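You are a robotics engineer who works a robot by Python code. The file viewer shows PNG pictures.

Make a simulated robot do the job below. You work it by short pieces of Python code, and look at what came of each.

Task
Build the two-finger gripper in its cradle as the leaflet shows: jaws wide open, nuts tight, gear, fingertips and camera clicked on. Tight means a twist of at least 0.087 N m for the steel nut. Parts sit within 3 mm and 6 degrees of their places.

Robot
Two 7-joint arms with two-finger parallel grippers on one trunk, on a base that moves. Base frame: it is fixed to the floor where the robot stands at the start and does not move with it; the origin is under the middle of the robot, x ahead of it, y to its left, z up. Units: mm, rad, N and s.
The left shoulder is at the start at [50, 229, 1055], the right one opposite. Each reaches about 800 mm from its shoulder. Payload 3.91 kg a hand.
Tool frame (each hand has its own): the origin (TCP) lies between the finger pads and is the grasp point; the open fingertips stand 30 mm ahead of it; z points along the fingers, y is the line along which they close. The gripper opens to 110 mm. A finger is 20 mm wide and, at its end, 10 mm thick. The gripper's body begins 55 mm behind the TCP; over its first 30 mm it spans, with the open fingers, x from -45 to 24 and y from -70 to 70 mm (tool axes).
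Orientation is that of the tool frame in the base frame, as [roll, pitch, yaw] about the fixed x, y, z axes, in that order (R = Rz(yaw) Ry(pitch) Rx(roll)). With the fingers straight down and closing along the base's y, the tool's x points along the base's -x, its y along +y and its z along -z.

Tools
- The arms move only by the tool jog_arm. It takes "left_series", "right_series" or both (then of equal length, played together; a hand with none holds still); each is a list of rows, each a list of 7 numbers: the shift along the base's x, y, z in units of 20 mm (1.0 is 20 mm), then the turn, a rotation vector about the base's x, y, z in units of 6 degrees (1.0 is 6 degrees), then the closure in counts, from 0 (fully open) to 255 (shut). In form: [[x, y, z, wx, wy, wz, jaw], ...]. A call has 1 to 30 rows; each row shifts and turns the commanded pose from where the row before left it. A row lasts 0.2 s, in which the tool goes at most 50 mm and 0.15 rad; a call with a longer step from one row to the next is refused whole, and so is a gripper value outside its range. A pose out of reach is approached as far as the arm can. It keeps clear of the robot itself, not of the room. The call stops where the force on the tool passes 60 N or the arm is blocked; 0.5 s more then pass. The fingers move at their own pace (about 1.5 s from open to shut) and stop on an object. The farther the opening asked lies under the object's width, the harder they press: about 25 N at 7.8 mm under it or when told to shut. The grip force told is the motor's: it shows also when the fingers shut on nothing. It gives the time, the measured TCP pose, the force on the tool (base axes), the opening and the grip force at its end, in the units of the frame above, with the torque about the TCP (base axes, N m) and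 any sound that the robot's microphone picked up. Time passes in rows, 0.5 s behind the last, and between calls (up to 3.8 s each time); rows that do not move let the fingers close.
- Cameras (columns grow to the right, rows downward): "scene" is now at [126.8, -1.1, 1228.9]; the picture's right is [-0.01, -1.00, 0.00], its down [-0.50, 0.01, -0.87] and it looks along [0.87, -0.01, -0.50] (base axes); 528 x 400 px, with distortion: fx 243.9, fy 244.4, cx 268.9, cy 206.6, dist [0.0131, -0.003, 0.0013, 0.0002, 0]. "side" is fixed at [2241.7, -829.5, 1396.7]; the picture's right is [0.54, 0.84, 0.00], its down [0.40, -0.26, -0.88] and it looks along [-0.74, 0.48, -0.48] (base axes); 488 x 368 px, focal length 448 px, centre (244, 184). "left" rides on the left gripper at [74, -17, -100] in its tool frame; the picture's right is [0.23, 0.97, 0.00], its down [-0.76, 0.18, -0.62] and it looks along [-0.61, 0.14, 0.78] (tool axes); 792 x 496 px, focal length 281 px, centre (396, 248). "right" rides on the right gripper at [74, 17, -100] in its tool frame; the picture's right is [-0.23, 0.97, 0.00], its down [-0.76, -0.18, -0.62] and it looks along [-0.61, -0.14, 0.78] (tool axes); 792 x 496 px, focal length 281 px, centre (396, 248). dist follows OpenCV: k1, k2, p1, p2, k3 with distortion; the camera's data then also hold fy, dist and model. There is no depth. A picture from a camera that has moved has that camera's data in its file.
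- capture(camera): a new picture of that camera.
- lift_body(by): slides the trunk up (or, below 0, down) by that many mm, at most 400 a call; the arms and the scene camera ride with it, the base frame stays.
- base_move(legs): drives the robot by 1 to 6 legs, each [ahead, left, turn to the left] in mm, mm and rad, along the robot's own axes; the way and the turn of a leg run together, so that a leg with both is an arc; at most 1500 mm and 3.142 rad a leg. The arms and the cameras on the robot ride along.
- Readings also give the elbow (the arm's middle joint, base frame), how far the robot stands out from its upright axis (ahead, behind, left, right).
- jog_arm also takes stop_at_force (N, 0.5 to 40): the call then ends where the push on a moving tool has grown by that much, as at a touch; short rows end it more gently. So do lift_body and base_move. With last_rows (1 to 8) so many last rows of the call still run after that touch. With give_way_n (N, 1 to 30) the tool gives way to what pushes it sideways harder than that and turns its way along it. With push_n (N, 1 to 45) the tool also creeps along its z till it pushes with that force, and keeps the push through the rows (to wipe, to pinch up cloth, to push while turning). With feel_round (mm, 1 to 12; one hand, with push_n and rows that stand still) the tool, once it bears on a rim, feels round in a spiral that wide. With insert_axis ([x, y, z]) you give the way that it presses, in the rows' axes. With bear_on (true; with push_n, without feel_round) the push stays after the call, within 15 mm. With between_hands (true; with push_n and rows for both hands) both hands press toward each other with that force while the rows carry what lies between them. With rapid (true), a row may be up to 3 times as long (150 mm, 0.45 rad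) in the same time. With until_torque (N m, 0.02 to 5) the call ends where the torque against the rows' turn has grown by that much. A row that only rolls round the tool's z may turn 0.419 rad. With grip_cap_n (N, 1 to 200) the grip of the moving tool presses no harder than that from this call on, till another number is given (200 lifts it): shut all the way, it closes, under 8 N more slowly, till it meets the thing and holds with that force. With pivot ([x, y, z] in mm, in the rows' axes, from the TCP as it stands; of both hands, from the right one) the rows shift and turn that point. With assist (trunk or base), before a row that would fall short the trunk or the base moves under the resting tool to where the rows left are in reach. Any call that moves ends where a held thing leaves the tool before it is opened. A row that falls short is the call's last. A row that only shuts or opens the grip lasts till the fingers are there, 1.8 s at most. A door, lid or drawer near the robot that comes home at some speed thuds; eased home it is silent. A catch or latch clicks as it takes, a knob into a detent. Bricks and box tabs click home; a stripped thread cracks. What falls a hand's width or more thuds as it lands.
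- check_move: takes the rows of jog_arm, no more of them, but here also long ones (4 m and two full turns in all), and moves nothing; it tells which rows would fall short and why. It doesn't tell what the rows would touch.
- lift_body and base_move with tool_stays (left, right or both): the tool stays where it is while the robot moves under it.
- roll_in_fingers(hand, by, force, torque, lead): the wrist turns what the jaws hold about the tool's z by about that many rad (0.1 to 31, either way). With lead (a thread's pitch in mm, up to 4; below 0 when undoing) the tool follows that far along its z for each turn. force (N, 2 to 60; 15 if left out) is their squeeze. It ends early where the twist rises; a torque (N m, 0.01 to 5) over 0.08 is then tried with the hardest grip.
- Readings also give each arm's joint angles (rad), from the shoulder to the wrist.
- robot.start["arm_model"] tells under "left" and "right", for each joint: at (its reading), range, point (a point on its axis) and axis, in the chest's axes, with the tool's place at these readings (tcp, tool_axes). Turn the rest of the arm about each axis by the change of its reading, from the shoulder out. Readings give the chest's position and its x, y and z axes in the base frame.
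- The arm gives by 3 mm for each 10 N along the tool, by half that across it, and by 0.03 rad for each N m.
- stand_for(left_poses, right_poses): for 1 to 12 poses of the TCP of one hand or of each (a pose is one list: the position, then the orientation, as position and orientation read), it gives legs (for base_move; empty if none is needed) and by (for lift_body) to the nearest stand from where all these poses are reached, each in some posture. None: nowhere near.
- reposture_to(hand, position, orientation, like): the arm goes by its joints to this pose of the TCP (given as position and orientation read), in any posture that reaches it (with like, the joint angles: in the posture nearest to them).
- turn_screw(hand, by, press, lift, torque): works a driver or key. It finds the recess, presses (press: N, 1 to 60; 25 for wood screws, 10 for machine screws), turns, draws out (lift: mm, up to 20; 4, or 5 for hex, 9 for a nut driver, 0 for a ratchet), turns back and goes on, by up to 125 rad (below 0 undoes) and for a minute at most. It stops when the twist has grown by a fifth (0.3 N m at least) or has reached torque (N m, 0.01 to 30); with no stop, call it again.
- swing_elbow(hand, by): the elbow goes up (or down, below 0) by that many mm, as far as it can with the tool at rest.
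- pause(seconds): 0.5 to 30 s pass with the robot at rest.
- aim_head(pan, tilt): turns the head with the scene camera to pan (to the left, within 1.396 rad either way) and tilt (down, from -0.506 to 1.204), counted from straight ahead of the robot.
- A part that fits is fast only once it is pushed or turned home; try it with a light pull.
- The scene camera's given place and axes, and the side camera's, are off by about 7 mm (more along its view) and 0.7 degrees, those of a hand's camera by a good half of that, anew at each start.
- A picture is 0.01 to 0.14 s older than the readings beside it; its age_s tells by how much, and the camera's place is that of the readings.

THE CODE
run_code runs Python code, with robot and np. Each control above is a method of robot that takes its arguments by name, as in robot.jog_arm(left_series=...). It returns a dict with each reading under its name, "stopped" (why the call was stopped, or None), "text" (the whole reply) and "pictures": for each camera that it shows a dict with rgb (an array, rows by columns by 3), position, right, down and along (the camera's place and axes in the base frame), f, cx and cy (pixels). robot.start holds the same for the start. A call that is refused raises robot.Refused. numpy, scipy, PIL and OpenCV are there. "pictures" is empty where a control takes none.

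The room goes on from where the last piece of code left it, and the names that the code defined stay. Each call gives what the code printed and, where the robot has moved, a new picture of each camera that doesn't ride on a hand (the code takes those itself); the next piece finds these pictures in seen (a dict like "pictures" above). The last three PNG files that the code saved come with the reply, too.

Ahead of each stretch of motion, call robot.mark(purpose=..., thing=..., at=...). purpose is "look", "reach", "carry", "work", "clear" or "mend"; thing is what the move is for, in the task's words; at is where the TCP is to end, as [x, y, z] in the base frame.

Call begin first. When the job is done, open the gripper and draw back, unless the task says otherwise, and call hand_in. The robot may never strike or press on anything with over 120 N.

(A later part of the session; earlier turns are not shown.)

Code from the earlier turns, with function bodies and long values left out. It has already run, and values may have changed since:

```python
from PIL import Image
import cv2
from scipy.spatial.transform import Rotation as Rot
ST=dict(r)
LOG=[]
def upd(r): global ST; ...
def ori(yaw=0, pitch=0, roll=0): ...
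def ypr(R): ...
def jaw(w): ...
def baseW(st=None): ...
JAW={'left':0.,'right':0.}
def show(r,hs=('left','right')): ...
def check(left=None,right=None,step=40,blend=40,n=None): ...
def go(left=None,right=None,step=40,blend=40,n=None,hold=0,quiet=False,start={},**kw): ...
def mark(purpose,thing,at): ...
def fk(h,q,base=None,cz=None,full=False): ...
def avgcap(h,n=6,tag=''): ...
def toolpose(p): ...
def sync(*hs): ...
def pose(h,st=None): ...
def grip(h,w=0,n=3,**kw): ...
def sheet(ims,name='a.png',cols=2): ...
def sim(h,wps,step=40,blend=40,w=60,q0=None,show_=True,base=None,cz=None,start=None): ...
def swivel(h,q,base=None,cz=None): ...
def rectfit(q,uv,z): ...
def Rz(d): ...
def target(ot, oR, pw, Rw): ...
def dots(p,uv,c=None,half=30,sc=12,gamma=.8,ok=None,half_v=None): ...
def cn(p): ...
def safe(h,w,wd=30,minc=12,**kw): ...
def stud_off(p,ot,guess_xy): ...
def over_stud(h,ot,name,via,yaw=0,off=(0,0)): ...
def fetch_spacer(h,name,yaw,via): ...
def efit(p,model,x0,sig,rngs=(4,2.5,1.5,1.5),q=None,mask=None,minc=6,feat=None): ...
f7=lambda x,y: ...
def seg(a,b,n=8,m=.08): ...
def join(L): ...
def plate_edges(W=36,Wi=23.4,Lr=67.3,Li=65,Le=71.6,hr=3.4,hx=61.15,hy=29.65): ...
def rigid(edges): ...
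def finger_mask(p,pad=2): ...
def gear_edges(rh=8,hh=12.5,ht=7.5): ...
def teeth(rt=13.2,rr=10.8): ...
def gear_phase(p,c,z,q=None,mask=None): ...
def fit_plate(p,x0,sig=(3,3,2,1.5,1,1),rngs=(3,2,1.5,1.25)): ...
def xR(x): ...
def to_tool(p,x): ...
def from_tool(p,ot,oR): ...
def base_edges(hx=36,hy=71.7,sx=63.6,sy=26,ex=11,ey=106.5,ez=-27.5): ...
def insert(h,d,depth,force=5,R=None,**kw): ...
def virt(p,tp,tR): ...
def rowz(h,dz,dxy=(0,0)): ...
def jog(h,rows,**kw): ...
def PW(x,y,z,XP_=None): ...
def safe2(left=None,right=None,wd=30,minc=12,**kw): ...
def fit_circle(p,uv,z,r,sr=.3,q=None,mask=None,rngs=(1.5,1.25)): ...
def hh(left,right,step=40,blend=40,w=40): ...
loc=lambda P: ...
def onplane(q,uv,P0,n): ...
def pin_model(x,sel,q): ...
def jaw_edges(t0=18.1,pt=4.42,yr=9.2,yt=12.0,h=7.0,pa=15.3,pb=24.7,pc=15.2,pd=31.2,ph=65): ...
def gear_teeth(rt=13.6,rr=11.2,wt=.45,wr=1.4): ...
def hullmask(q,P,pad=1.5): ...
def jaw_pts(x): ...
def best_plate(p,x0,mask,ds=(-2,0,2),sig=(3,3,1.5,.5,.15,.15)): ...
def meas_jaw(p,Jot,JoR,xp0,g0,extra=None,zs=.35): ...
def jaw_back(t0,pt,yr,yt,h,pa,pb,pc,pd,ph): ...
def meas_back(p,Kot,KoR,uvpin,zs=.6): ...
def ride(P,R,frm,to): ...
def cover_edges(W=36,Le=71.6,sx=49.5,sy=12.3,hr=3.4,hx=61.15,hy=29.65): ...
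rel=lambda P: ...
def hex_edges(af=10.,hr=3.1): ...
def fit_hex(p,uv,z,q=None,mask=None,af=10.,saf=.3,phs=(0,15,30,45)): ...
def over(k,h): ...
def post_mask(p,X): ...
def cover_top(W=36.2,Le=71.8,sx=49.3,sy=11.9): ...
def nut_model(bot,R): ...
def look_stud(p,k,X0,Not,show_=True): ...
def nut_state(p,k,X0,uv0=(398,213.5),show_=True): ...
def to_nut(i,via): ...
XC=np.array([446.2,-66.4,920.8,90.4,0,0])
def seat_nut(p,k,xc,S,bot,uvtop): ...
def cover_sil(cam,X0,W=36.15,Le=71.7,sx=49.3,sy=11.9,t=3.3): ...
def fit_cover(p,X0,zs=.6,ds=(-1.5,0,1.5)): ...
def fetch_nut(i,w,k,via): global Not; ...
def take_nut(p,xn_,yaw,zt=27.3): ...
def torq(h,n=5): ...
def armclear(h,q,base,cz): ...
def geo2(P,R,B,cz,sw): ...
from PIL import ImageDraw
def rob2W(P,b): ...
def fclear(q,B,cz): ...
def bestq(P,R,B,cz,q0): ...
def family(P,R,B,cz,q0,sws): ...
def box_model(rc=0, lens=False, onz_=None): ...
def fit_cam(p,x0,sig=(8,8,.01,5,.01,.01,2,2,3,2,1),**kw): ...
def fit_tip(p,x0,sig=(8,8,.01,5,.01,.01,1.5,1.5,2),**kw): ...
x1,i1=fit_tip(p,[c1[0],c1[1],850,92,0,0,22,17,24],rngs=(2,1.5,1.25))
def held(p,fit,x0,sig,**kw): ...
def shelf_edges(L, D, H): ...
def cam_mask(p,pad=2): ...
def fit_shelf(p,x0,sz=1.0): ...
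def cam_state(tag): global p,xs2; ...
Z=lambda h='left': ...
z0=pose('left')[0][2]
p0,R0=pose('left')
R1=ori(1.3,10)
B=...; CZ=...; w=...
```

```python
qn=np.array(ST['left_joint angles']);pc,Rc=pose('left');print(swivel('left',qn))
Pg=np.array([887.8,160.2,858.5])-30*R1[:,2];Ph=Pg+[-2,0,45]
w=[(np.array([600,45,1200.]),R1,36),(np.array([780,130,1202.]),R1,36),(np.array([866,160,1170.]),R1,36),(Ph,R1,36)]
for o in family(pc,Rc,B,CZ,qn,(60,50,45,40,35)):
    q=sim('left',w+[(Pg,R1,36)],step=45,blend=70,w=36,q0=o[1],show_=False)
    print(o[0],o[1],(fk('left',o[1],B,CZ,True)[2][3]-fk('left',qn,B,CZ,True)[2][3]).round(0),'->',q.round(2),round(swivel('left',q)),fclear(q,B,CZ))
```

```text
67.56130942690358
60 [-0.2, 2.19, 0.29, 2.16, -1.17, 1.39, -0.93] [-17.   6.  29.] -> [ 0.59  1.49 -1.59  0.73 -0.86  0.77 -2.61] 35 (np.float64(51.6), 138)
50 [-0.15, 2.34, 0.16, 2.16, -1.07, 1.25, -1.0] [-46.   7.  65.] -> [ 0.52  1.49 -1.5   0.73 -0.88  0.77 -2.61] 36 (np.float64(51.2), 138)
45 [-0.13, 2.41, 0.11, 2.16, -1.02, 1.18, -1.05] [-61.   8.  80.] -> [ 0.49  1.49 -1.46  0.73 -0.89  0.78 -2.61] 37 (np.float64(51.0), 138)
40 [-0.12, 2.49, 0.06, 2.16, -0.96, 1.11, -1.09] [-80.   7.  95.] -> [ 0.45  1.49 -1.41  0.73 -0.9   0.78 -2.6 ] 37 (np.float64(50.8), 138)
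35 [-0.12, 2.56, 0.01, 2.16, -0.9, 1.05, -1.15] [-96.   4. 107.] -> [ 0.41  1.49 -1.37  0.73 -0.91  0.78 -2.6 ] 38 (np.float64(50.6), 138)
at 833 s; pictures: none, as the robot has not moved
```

```python
w=[(np.array([600,45,1200.]),R1,36),(np.array([780,130,1202.]),R1,36),(np.array([866,160,1170.]),R1,36)]
r=go(left=w,step=45,blend=80)
qn=np.array(ST['left_joint angles']);sw=swivel('left',qn);print('swivel',sw)
if sw>45:
    qh=np.array(family(pose('left')[0],R1,B,CZ,[0.2,2.1,-1.,1.,-.8,1.2,-2.6],(36,))[0][1]);ez=fk('left',qh,None,None,True)[2][3][2]-fk('left',qn,None,None,True)[2][3][2];print('swing',ez)
    r=upd(robot.swing_elbow(hand='left',by=float(ez)));show(r,['left']);sync('left');print(swivel('left',ST['left_joint angles']))
q=sim('left',[(Ph,R1,36),(Pg,R1,36)],step=40,w=36,show_=False);print(q.round(2),swivel('left',q),fclear(q,B,CZ))
if safe('left',[(Ph,R1,36)],wd=36,step=40) and fclear(q,B,CZ)[0]>46:
    r=go(left=[(Ph,R1,36)],step=40)
    qn=ST['left_joint angles'];print(swivel('left',qn),fclear(qn,None,None))
    p=avgcap('left',6,'or1 hover')
    x1b,i1=fit_tip(p,x1,rngs=(5,3,2,1.5,1.25),mask=finger_mask(p,2));print(x1b.round(2),i1['n'],i1['N'],i1['mad'])
    sheet([dots(p,i1['uv'],half=40,sc=14,ok=i1['ok'])])
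```

```text
left pos [ 866.1  160.2 1169. ] ypr [ 1.24 10.14 -0.09] F [ 0.3  0.2 -0.1] T [ 0.    0.   -0.03] w 36.8 gf 0.1 elb [ 596.  345. 1362.] q [0.808, 1.972, -1.023, 1.133, -1.374, 1.407, -2.382]
t 837.0 stopped None base [ 77.66 280.76  -1.49] chest z 1280.7 {"left joints allow a turn about the tool's z of": [0.524, -6.283]}
swivel 73.32305266982806
swing 76.67273685660348
left pos [ 865.8  159.8 1171.4] ypr [ 1.24 10.31  0.15] F [ 0.3 -0.3 -0.3] T [0.01 0.02 0.01] w 36.8 gf 0.0 elb [ 577.  297. 1429.] q [0.253, 2.135, -1.014, 1.138, -0.85, 1.124, -2.52]
t 838.4 stopped None base [ 77.66 280.76  -1.49] chest z 1281.8 {}
40.633424228361044
[ 0.23  1.49 -1.15  0.72 -0.96  0.79 -2.59] 40.37881375462434 (np.float64(48.8), 141)
8 rows: every row is in reach
min clearance 21 at 7 q [ 0.21  1.63 -1.15  0.88 -0.93  0.8  -2.54]
left pos [881.9 158.7 934. ] ypr [ 1.35 10.03 -0.38] F [0.7 0.6 0.2] T [ 0.   -0.02  0.  ] w 36.8 gf 0.0 elb [ 619.  270. 1281.] q [0.227, 1.623, -1.154, 0.866, -0.937, 0.806, -2.546]
t 840.6 stopped None base [ 77.66 280.76  -1.49] chest z 1281.9 {"left joints allow a turn about the tool's z of": [0.349, -5.585]}
38.70086795744443 (np.float64(84.2), 111)
[888.79 161.22 850.    92.27   0.    -0.    22.58  16.56  21.02] 56 56 0.14
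at 841 s; pictures: scene, side, a.png
```

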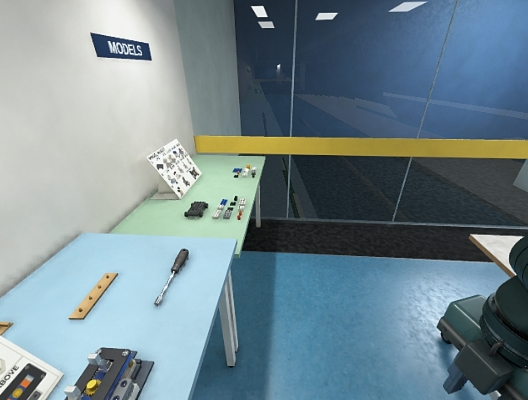

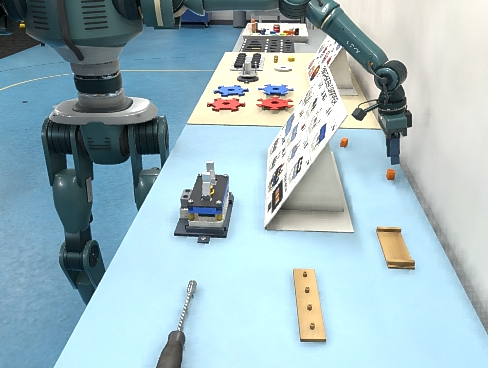

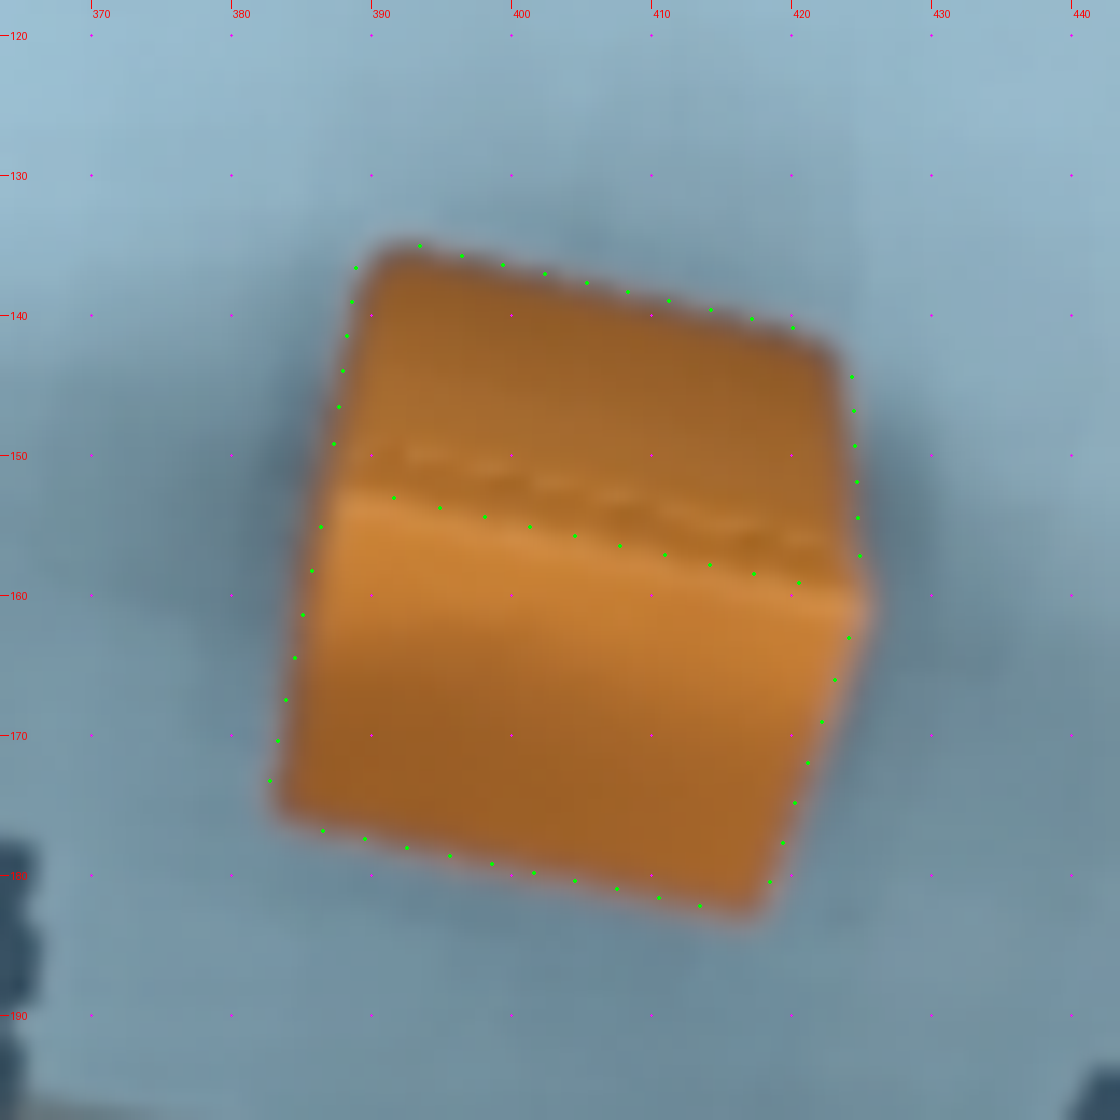

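```python
R1=ori(x1b[3]-90-0.3,10);Pg=np.array([x1b[0],x1b[1],859.5])-30*R1[:,2]
r=go(left=[(Pg,R1,33)],step=16)
qn=ST['left_joint angles'];print(swivel('left',qn),fclear(qn,None,None))
p=avgcap('left',6,'or1 low')
x1c,i1=fit_tip(p,x1b,sig=(8,8,1.0,5,.01,.01,.4,.4,.5),mask=finger_mask(p,2));tp,tR=toolpose(p);ot_=tR.T@(x1c[:3]-tp);print(x1c.round(2),i1['n'],i1['N'],i1['mad'],'bottom in tool',ot_.round(2),'tip point',(tp+30*tR[:,2]).round(2))
if abs(ot_[1])<2.5 and abs(ot_[0]-1.7)<3:
    r=grip('left',0,n=3)
    p=avgcap('left',6,'or1 held')
    x1d,i1,ot,oR=held(p,fit_tip,x1c,(3,3,.3,3,.01,.01,.1,.3,.3))
sheet([dots(p,i1['uv'],half=45,sc=14,ok=i1['ok'])])
```

```text
left pos [883.2 159.7 890.2] ypr [ 2.1   9.97 -0.03] F [ 0.1 -0.3  0.1] T [0.02 0.   0.01] w 32.8 gf 0.1 elb [ 619.  258. 1237.] q [0.236, 1.478, -1.136, 0.71, -0.972, 0.805, -2.574]
t 841.8 stopped None base [ 77.66 280.76  -1.49] chest z 1281.9 {"left joints allow a turn about the tool's z of": [0.349, -5.585]}
41.44820962907219 (np.float64(49.5), 141)
[888.31 161.32 849.9   91.61   0.    -0.    22.42  16.06  21.72] 54 56 0.14 bottom in tool [ 2.34  0.29 39.63] tip point [888.93 161.07 859.79]
left pos [883.2 159.7 890.1] ypr [ 2.1   9.97 -0.03] F [ 0.6 -0.  -0.6] T [-0.03 -0.02 -0.01] w 22.7 gf 25.0 elb [ 619.  258. 1237.] q [0.236, 1.48, -1.136, 0.71, -0.972, 0.805, -2.574]
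t 842.7 stopped None base [ 77.66 280.76  -1.49] chest z 1281.9 {'left_mean force': [0.01, -0.02, 0.0], 'right_mean force': [0.08, -0.09, -0.08], "left joints allow a turn about the tool's z of": [0.349, -5.585]}
fit [888.6  160.79 849.88  92.33   0.    -0.    22.4   15.99  21.85] 38 56 0.13 in tool [ 2.07 -0.27 39.6 ]
at 843 s; pictures: scene, side, a.png
```

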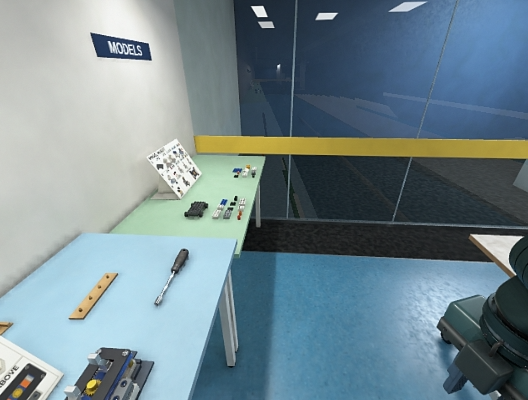

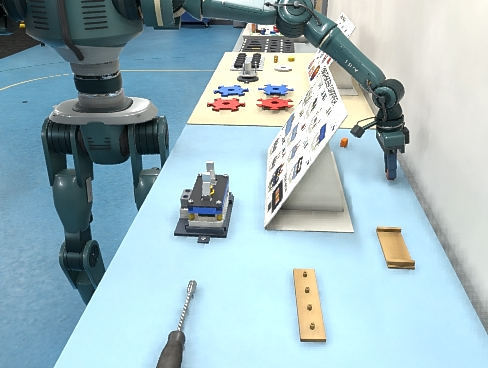

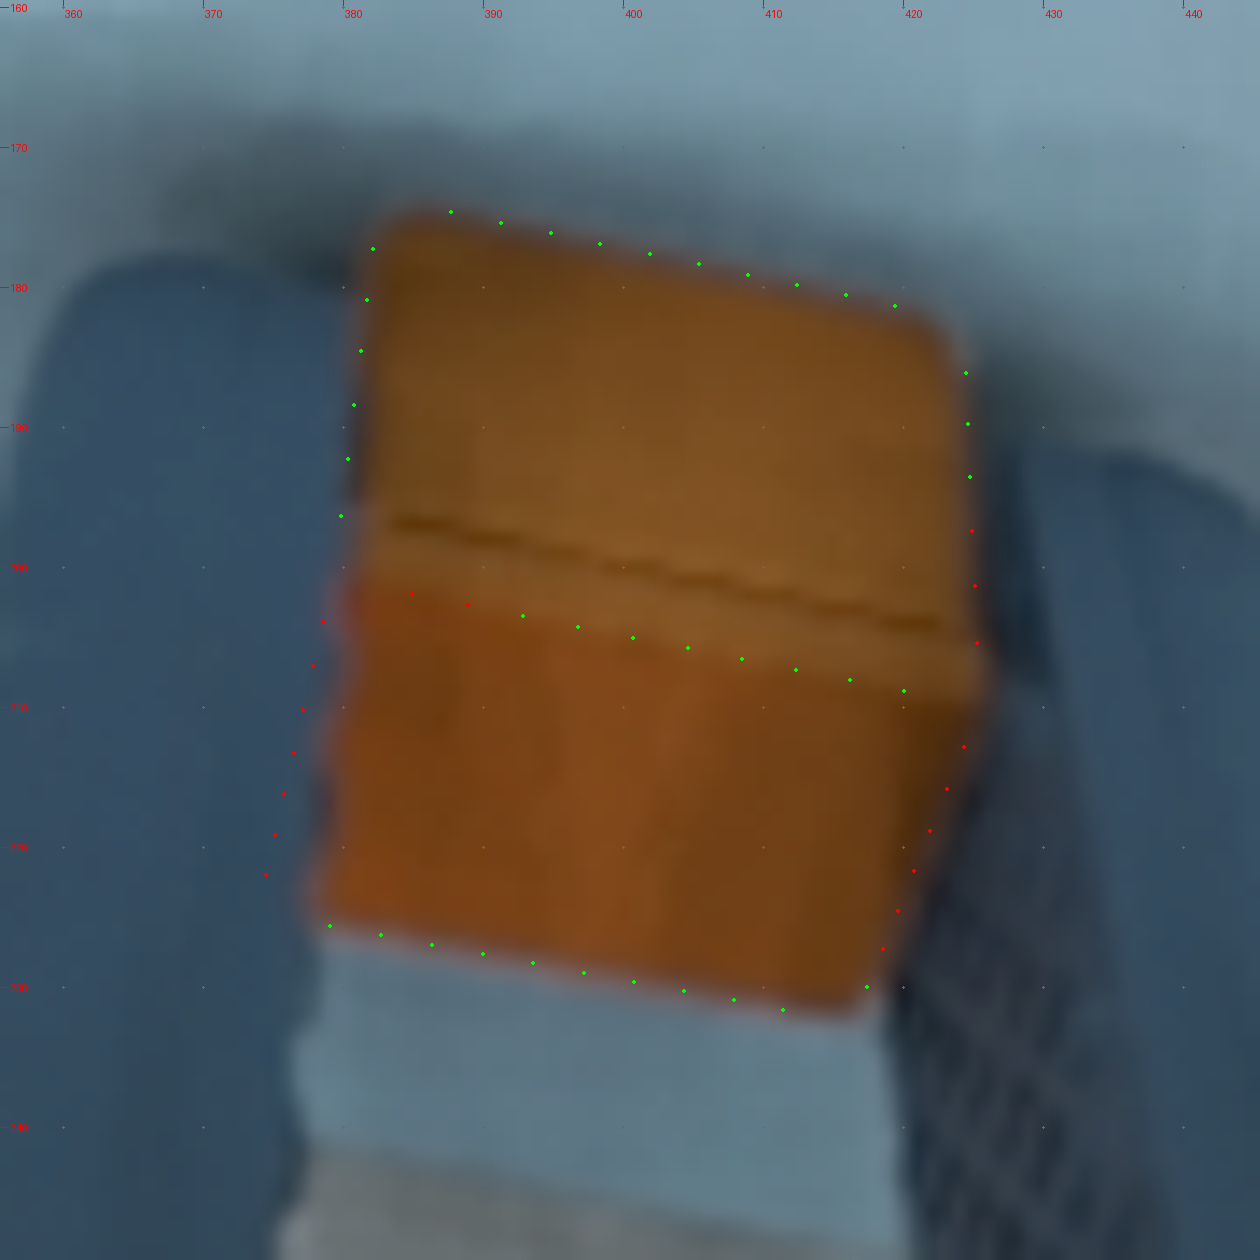

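```python
p0,R0=pose('left')
Pt,Rt=target(ot,oR,np.array([446.5,-92.3,998.]),Rz(0.45));print(Pt,ypr(Rt))
w=[(p0+[-3,0,60],R0),(np.array([860,158,1203.]),R0),(np.array([640,40,1200.]),ori(-28,10)),(np.array([460,-80,1130.]),ori(-82,10)),(Pt,Rt)]
q=sim('left',w,step=45,blend=70,w=23);print(swivel('left',q))
c=check(left=w+[(Pt+[0,0,-45],Rt)],step=45,blend=70)
```

```text
[ 446.82  -87.38 1037.34] [-89.79  10.11  -0.09]
0 [883. 161. 900.] [ 0.22  1.53 -1.15  0.77 -0.95  0.79 -2.56] 0.0 [81.0, 9.0, 18.0] [ 619.  260. 1253.]
1 [882. 161. 923.] [ 0.21  1.6  -1.15  0.85 -0.94  0.79 -2.54] 0.0 [69.0, 28.0, 19.0] [ 620.  265. 1275.]
2 [880. 161. 956.] [ 0.22  1.7  -1.16  0.95 -0.92  0.81 -2.51] 0.0 [50.0, 54.0, 21.0] [ 619.  272. 1305.]
3 [ 876.  160. 1001.] [ 0.23  1.82 -1.16  1.04 -0.91  0.85 -2.49] 0.0 [28.0, 87.0, 24.0] [ 614.  280. 1341.]
4 [ 873.  160. 1046.] [ 0.24  1.92 -1.14  1.11 -0.89  0.9  -2.48] 0.0 [34.0, 121.0, 28.0] [ 605.  287. 1371.]
5 [ 869.  159. 1090.] [ 0.25  2.01 -1.1   1.15 -0.88  0.97 -2.48] 0.0 [61.0, 152.0, 32.0] [ 595.  294. 1397.]
6 [ 866.  159. 1135.] [ 0.26  2.09 -1.06  1.16 -0.86  1.05 -2.49] 0.0 [97.0, 187.0, 35.0] [ 585.  299. 1419.]
7 [ 856.  155. 1172.] [ 0.26  2.16 -1.02  1.2  -0.85  1.11 -2.5 ] 0.0 [128.0, 216.0, 46.0] [ 573.  303. 1438.]
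8 [ 834.  144. 1194.] [ 0.28  2.24 -0.99  1.29 -0.85  1.12 -2.49] 0.0 [120.0, 229.0, 67.0] [ 560.  308. 1457.]
9 [ 802.  127. 1202.] [ 0.29  2.31 -0.96  1.44 -0.86  1.1  -2.46] 0.0 [93.0, 229.0, 95.0] [ 546.  314. 1473.]
10 [ 762.  106. 1202.] [ 0.3   2.37 -0.92  1.6  -0.88  1.05 -2.43] 0.0 [62.0, 224.0, 128.0] [ 533.  318. 1487.]
11 [ 723.   84. 1201.] [ 0.29  2.41 -0.86  1.74 -0.9   1.02 -2.39] 0.0 [47.0, 225.0, 162.0] [ 523.  318. 1497.]
12 [ 684.   63. 1200.] [ 0.28  2.44 -0.78  1.85 -0.92  0.99 -2.36] 0.0 [51.0, 230.0, 196.0] [ 515.  316. 1505.]
13 [ 648.   43. 1196.] [ 0.26  2.45 -0.7   1.94 -0.94  0.96 -2.34] 0.0 [69.0, 237.0, 226.0] [ 512.  310. 1510.]
14 [ 615.   23. 1189.] [ 0.22  2.44 -0.62  2.02 -0.96  0.94 -2.34] 0.0 [91.0, 243.0, 252.0] [ 514.  301. 1510.]
15 [ 586.    4. 1179.] [ 0.17  2.42 -0.53  2.07 -1.    0.91 -2.37] 0.0 [110.0, 247.0, 275.0] [ 520.  289. 1507.]
16 [ 557.  -15. 1168.] [ 0.1   2.39 -0.43  2.1  -1.03  0.88 -2.39] 0.0 [128.0, 253.0, 299.0] [ 526.  272. 1504.]
17 [ 529.  -34. 1157.] [ 0.01  2.37 -0.32  2.13 -1.07  0.85 -2.42] 0.0 [148.0, 260.0, 325.0] [ 532.  251. 1500.]
18 [ 500.  -53. 1146.] [-0.1   2.36 -0.19  2.14 -1.09  0.82 -2.46] 0.0 [167.0, 270.0, 349.0] [ 534.  226. 1496.]
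19 [ 474.  -71. 1131.] [-0.23  2.36 -0.08  2.13 -1.12  0.78 -2.5 ] 0.0 [183.0, 277.0, 349.0] [ 534.  198. 1491.]
20 [ 457.  -81. 1102.] [-0.37  2.38 -0.01  2.13 -1.18  0.69 -2.51] 0.0 [183.0, 271.0, 350.0] [ 533.  168. 1483.]
21 [ 452.  -85. 1071.] [-0.49  2.39  0.01  2.12 -1.26  0.6  -2.49] 0.0 [173.0, 259.0, 352.0] [ 531.  143. 1472.]
22 [ 448.  -87. 1048.] [-0.58  2.41  0.02  2.11 -1.32  0.53 -2.46] 0.0 [165.0, 250.0, 354.0] [ 529.  125. 1464.]
23 [ 447.  -87. 1037.] [-0.62  2.42  0.02  2.1  -1.35  0.5  -2.44] 0.0 [161.0, 245.0, 356.0] [ 527.  116. 1459.]
34.095235627292645
25 rows: every row is in reach
at 843 s; pictures: scene, side
```

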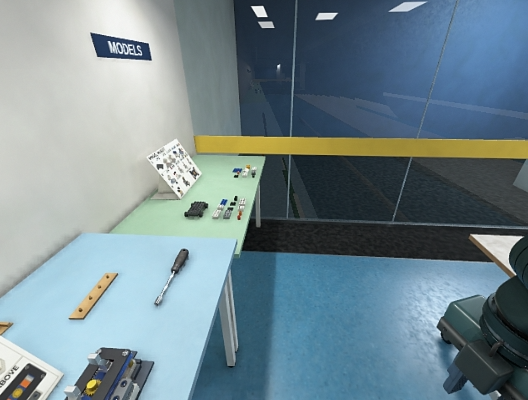

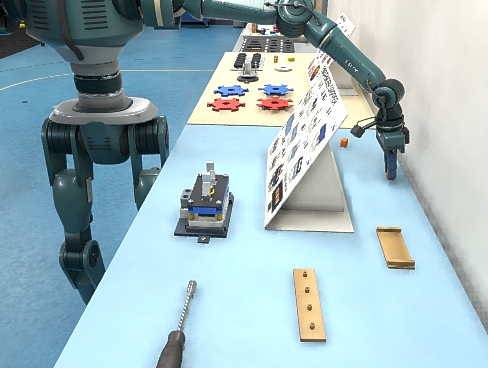

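```python
mark('carry','fingertip',Pt+[0,0,-43])
r=go(left=w,step=45,blend=70)
print(swivel('left',ST['left_joint angles']))
p=avgcap('left',6,'or1 over post');Image.fromarray(p['rgb']).resize((1584,992),Image.LANCZOS).save('a.png')
tp,tR=toolpose(p)
x0=np.r_[tp+tR@ot,Rot.from_matrix(tR@oR).as_euler('ZYX',degrees=True),x1d[6:]]
xh_,ih_,ot2,oR2=held(p,fit_tip,x0,(2,2,.5,2,.5,.5,.1,.2,.2));print(ot)
sheet([dots(p,ih_['uv'],c=(402,165),half=75,sc=11,ok=ih_['ok'],gamma=.9)],name='b.png')
```

```text
left pos [ 446.3  -90.1 1035.3] ypr [-89.7    9.8    0.21] F [-0.1 -0.2 -0.9] T [-0.02 -0.01  0.01] w 22.7 gf 25.1 elb [ 567.  140. 1414.] q [-0.67, 2.21, 0.197, 2.087, -1.506, 0.73, -2.389]
t 847.9 stopped None base [ 77.66 280.76  -1.49] chest z 1280.8 {"left joints allow a turn about the tool's z of": [0.524, -5.585]}
48.51054959439925
fit [446.38 -93.03 995.53  -0.28  -0.13   0.4   22.38  15.91  21.8 ] 33 56 0.15 in tool [ 1.74 -0.42 39.86]
[ 2.07 -0.27 39.6 ]
at 848 s; pictures: scene, side, a.png, b.png
```

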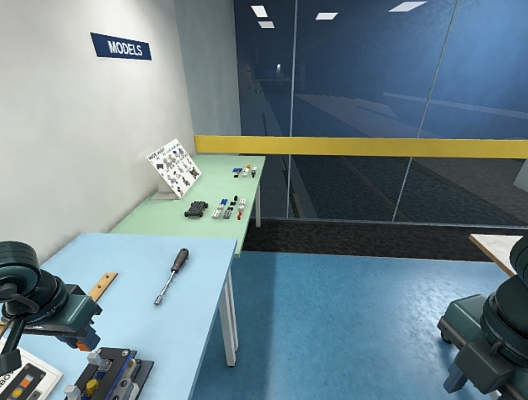

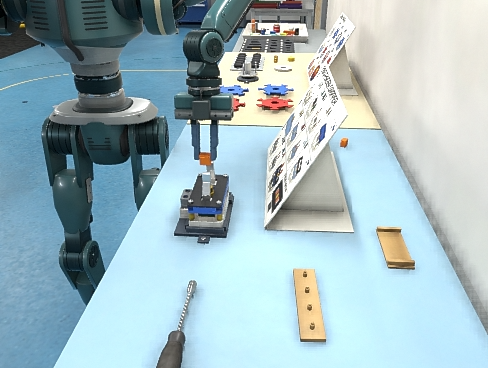

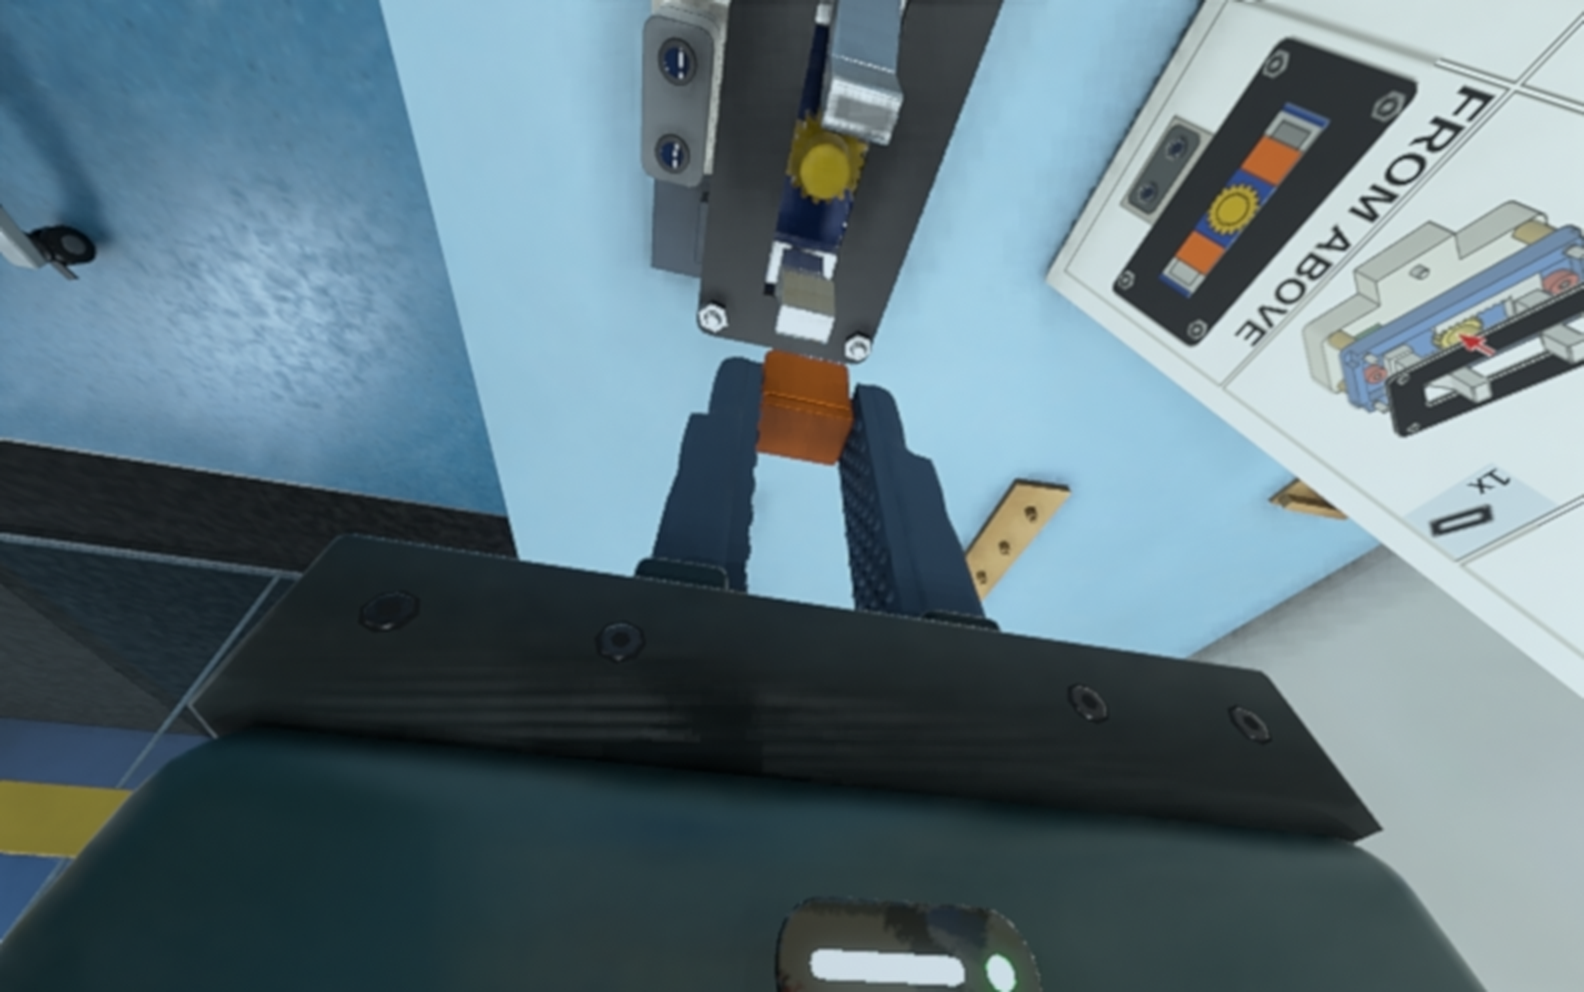

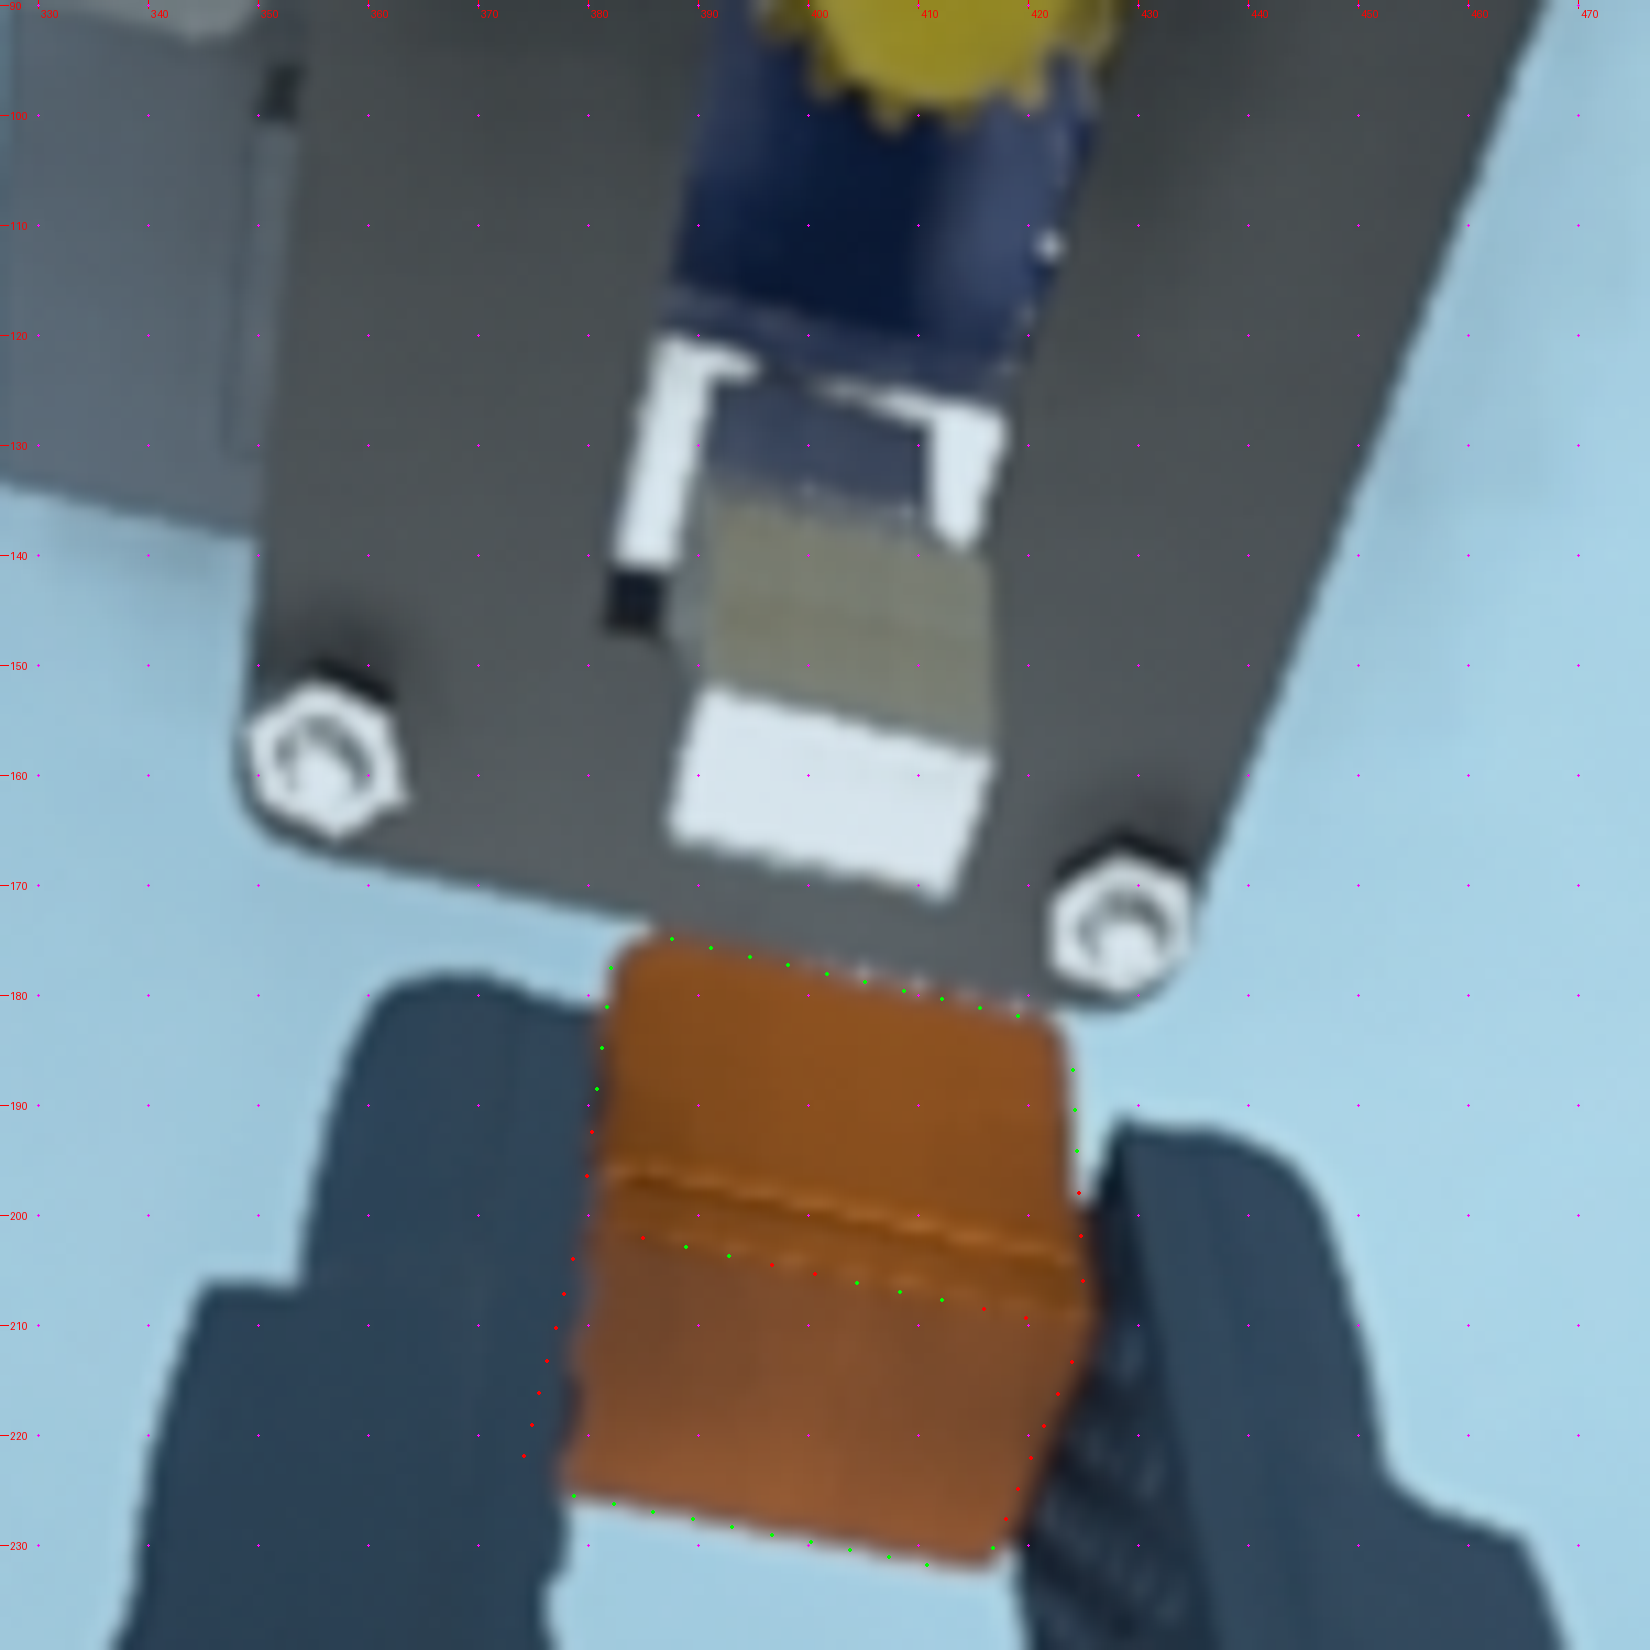

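```python
q_=cn(p);xc,ic=fit_cover(p,XC,zs=1.0);print('cover',xc.round(2),ic['n'],ic['mad'])
zt=xc[2]+52.7
print(rectfit(q_,[(390.5,151.7),(417,158),(412.8,171.5),(387,165.7)],zt))
def post_edges(L,W):
    C=[(L/2,-W/2),(L/2,W/2),(-L/2,W/2),(-L/2,-W/2)];return join([seg((*C[k],0),(*C[(k+1)%4],0),10 if k%2 else 6,.12) for k in range(4)])
c0=rectfit(q_,[(390.5,151.7),(417,158),(412.8,171.5),(387,165.7)],zt)[0]
xp,ip=efit(p,rigid(post_edges),[*c0,0.4,0,0,16,9.5],[2,2,.01,2,.01,.01,1,1],q=q_,rngs=(2,1.5,1.25));print('post',xp.round(2),ip['n'],ip['mad'],'rel cover',(Rz(90-xc[3])@(xp[:3]-xc[:3])).round(2))
print('tip bottom',(tp+tR@ot).round(2))
# leaflet top view, rectified on its four nuts
nuts=np.float32([(638,31.5),(694,52.5),(598.5,165),(563,140)])
sheet([dots(p,nuts[k:k+1],half=12,sc=18) for k in range(4)],cols=4,name='b.png')
sheet([dots(p,ic['uv'],c=(400,110),half=100,sc=6,ok=ic['ok'])])
```

```text
cover [445.87 -65.07 918.31  90.52  -0.    -0.01] 80 0.15
(array([446.46, -90.64, 971.01]), np.float64(16.1), np.float64(9.5), np.float64(-0.3), np.float64(-90.1))
post [446.44 -90.59 971.01   0.42   0.     0.    16.17   8.88] 32 0.07 rel cover [  0.34 -25.52  52.7 ]
tip bottom [446.53 -92.66 995.73]
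at 848 s; pictures: b.png, a.png
```

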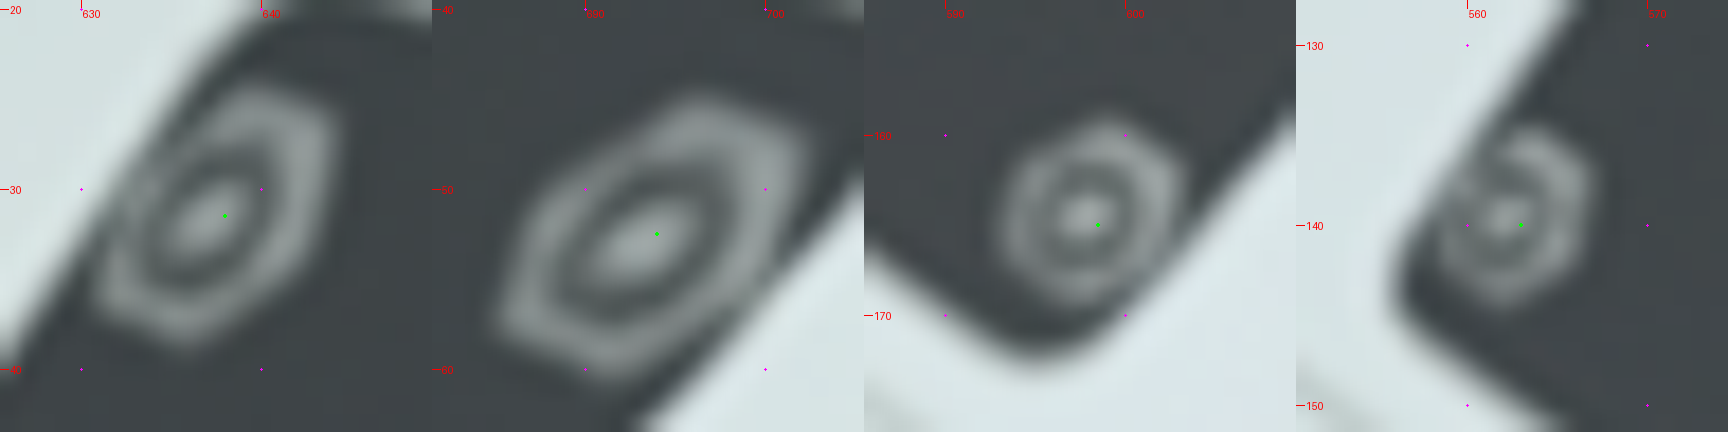

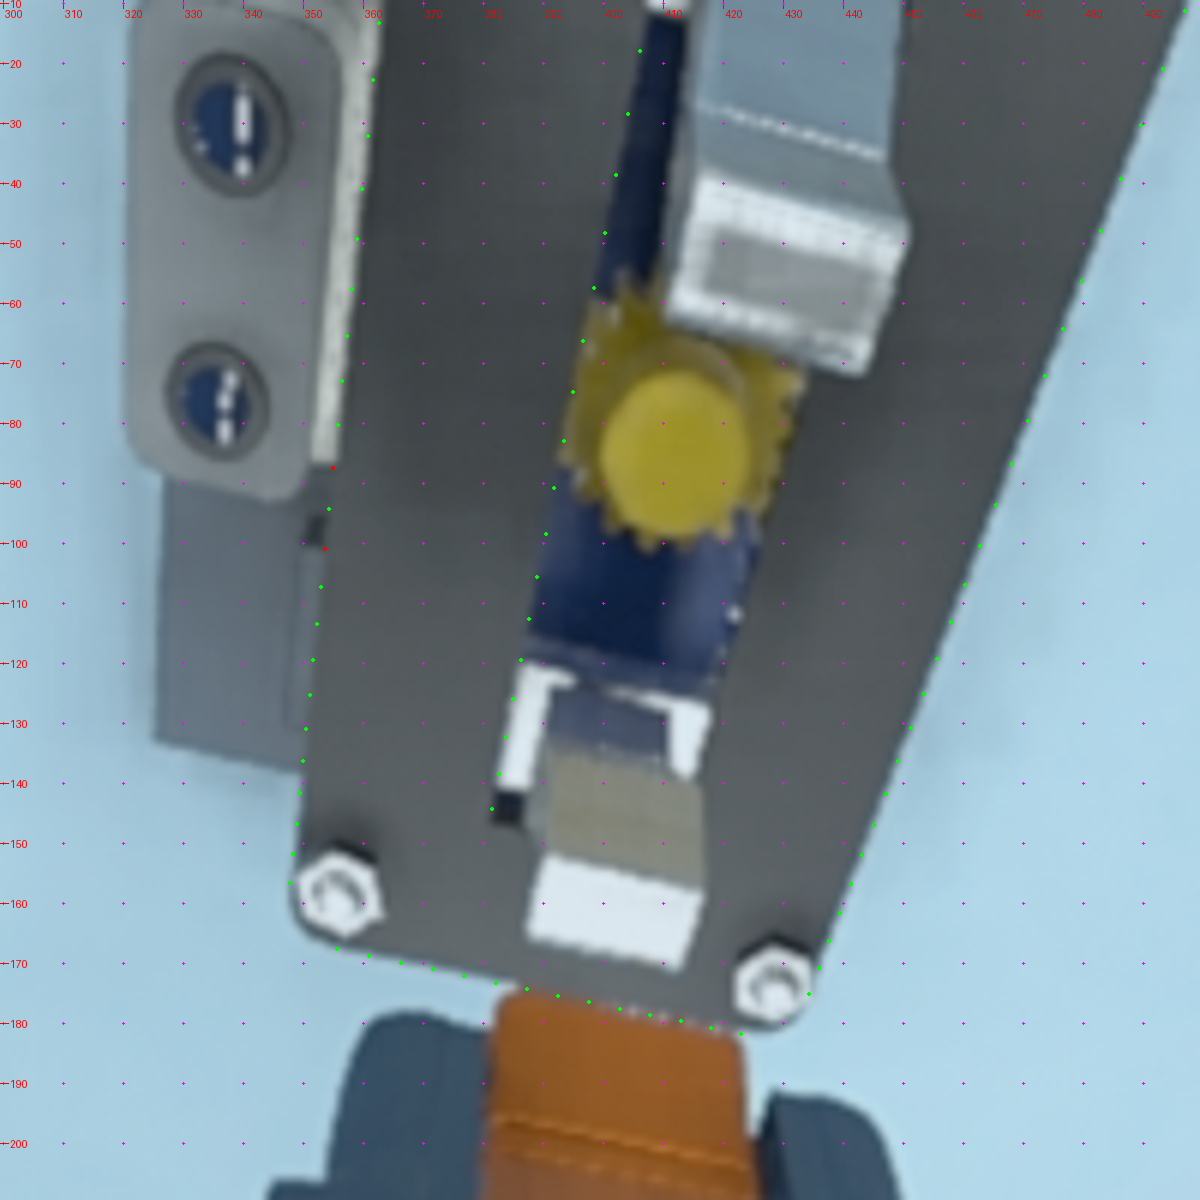

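```python
nuts=np.float32([(637.2,31.4),(693.1,52.6),(597.8,164.4),(562.2,139.5)])
S=10;dst=np.float32([(-61.15,29.65),(-61.15,-29.65),(61.15,-29.65),(61.15,29.65)])
Hm=cv2.getPerspectiveTransform(nuts,(dst+[75,45]).astype(np.float32)*S)
wim=cv2.warpPerspective(p['rgb'],Hm,(150*S,120*S),flags=cv2.INTER_CUBIC);im=Image.fromarray(wim);d=ImageDraw.Draw(im)
for x in range(-70,71,10):
    d.line([((x+75)*S,0),((x+75)*S,300)],fill='red');d.text(((x+75)*S+2,2),str(x),fill='red')
im.save('a.png')
row=wim[int(45*S)-20:int(45*S)+20].astype(float).mean(0);o=row[:,0]-row[:,2]
org=(o>90)&(row[:,1]<140);e=np.where(np.diff(org.astype(int)))[0];print('orange edges',e/S-75)
row=wim[int(55.2*S)-4:int(55.2*S)+4].astype(float).mean(0);g=row[:,0];print([(round(x/S-75,1),row[x].round(0).tolist()) for x in list(range(200,340,10))+list(range(1170,1310,10))])
```

```text
orange edges [-33.5 -18.5  -8.6  -6.1   6.7   9.4  18.8  33.5]
[(-55.0, [44.0, 50.0, 53.0]), (-54.0, [45.0, 50.0, 53.0]), (-53.0, [44.0, 50.0, 53.0]), (-52.0, [44.0, 50.0, 52.0]), (-51.0, [42.0, 48.0, 52.0]), (-50.0, [52.0, 62.0, 73.0]), (-49.0, [77.0, 93.0, 117.0]), (-48.0, [67.0, 88.0, 127.0]), (-47.0, [48.0, 68.0, 106.0]), (-46.0, [79.0, 94.0, 116.0]), (-45.0, [141.0, 154.0, 158.0]), (-44.0, [158.0, 171.0, 169.0]), (-43.0, [158.0, 171.0, 168.0]), (-42.0, [160.0, 172.0, 168.0]), (42.0, [157.0, 167.0, 165.0]), (43.0, [159.0, 169.0, 167.0]), (44.0, [156.0, 166.0, 167.0]), (45.0, [134.0, 146.0, 152.0]), (46.0, [93.0, 106.0, 125.0]), (47.0, [62.0, 78.0, 108.0]), (48.0, [54.0, 70.0, 104.0]), (49.0, [48.0, 62.0, 88.0]), (50.0, [45.0, 54.0, 70.0]), (51.0, [45.0, 51.0, 59.0]), (52.0, [46.0, 51.0, 55.0]), (53.0, [46.0, 52.0, 54.0]), (54.0, [46.0, 52.0, 54.0]), (55.0, [47.0, 52.0, 55.0])]
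at 848 s; pictures: a.png
```

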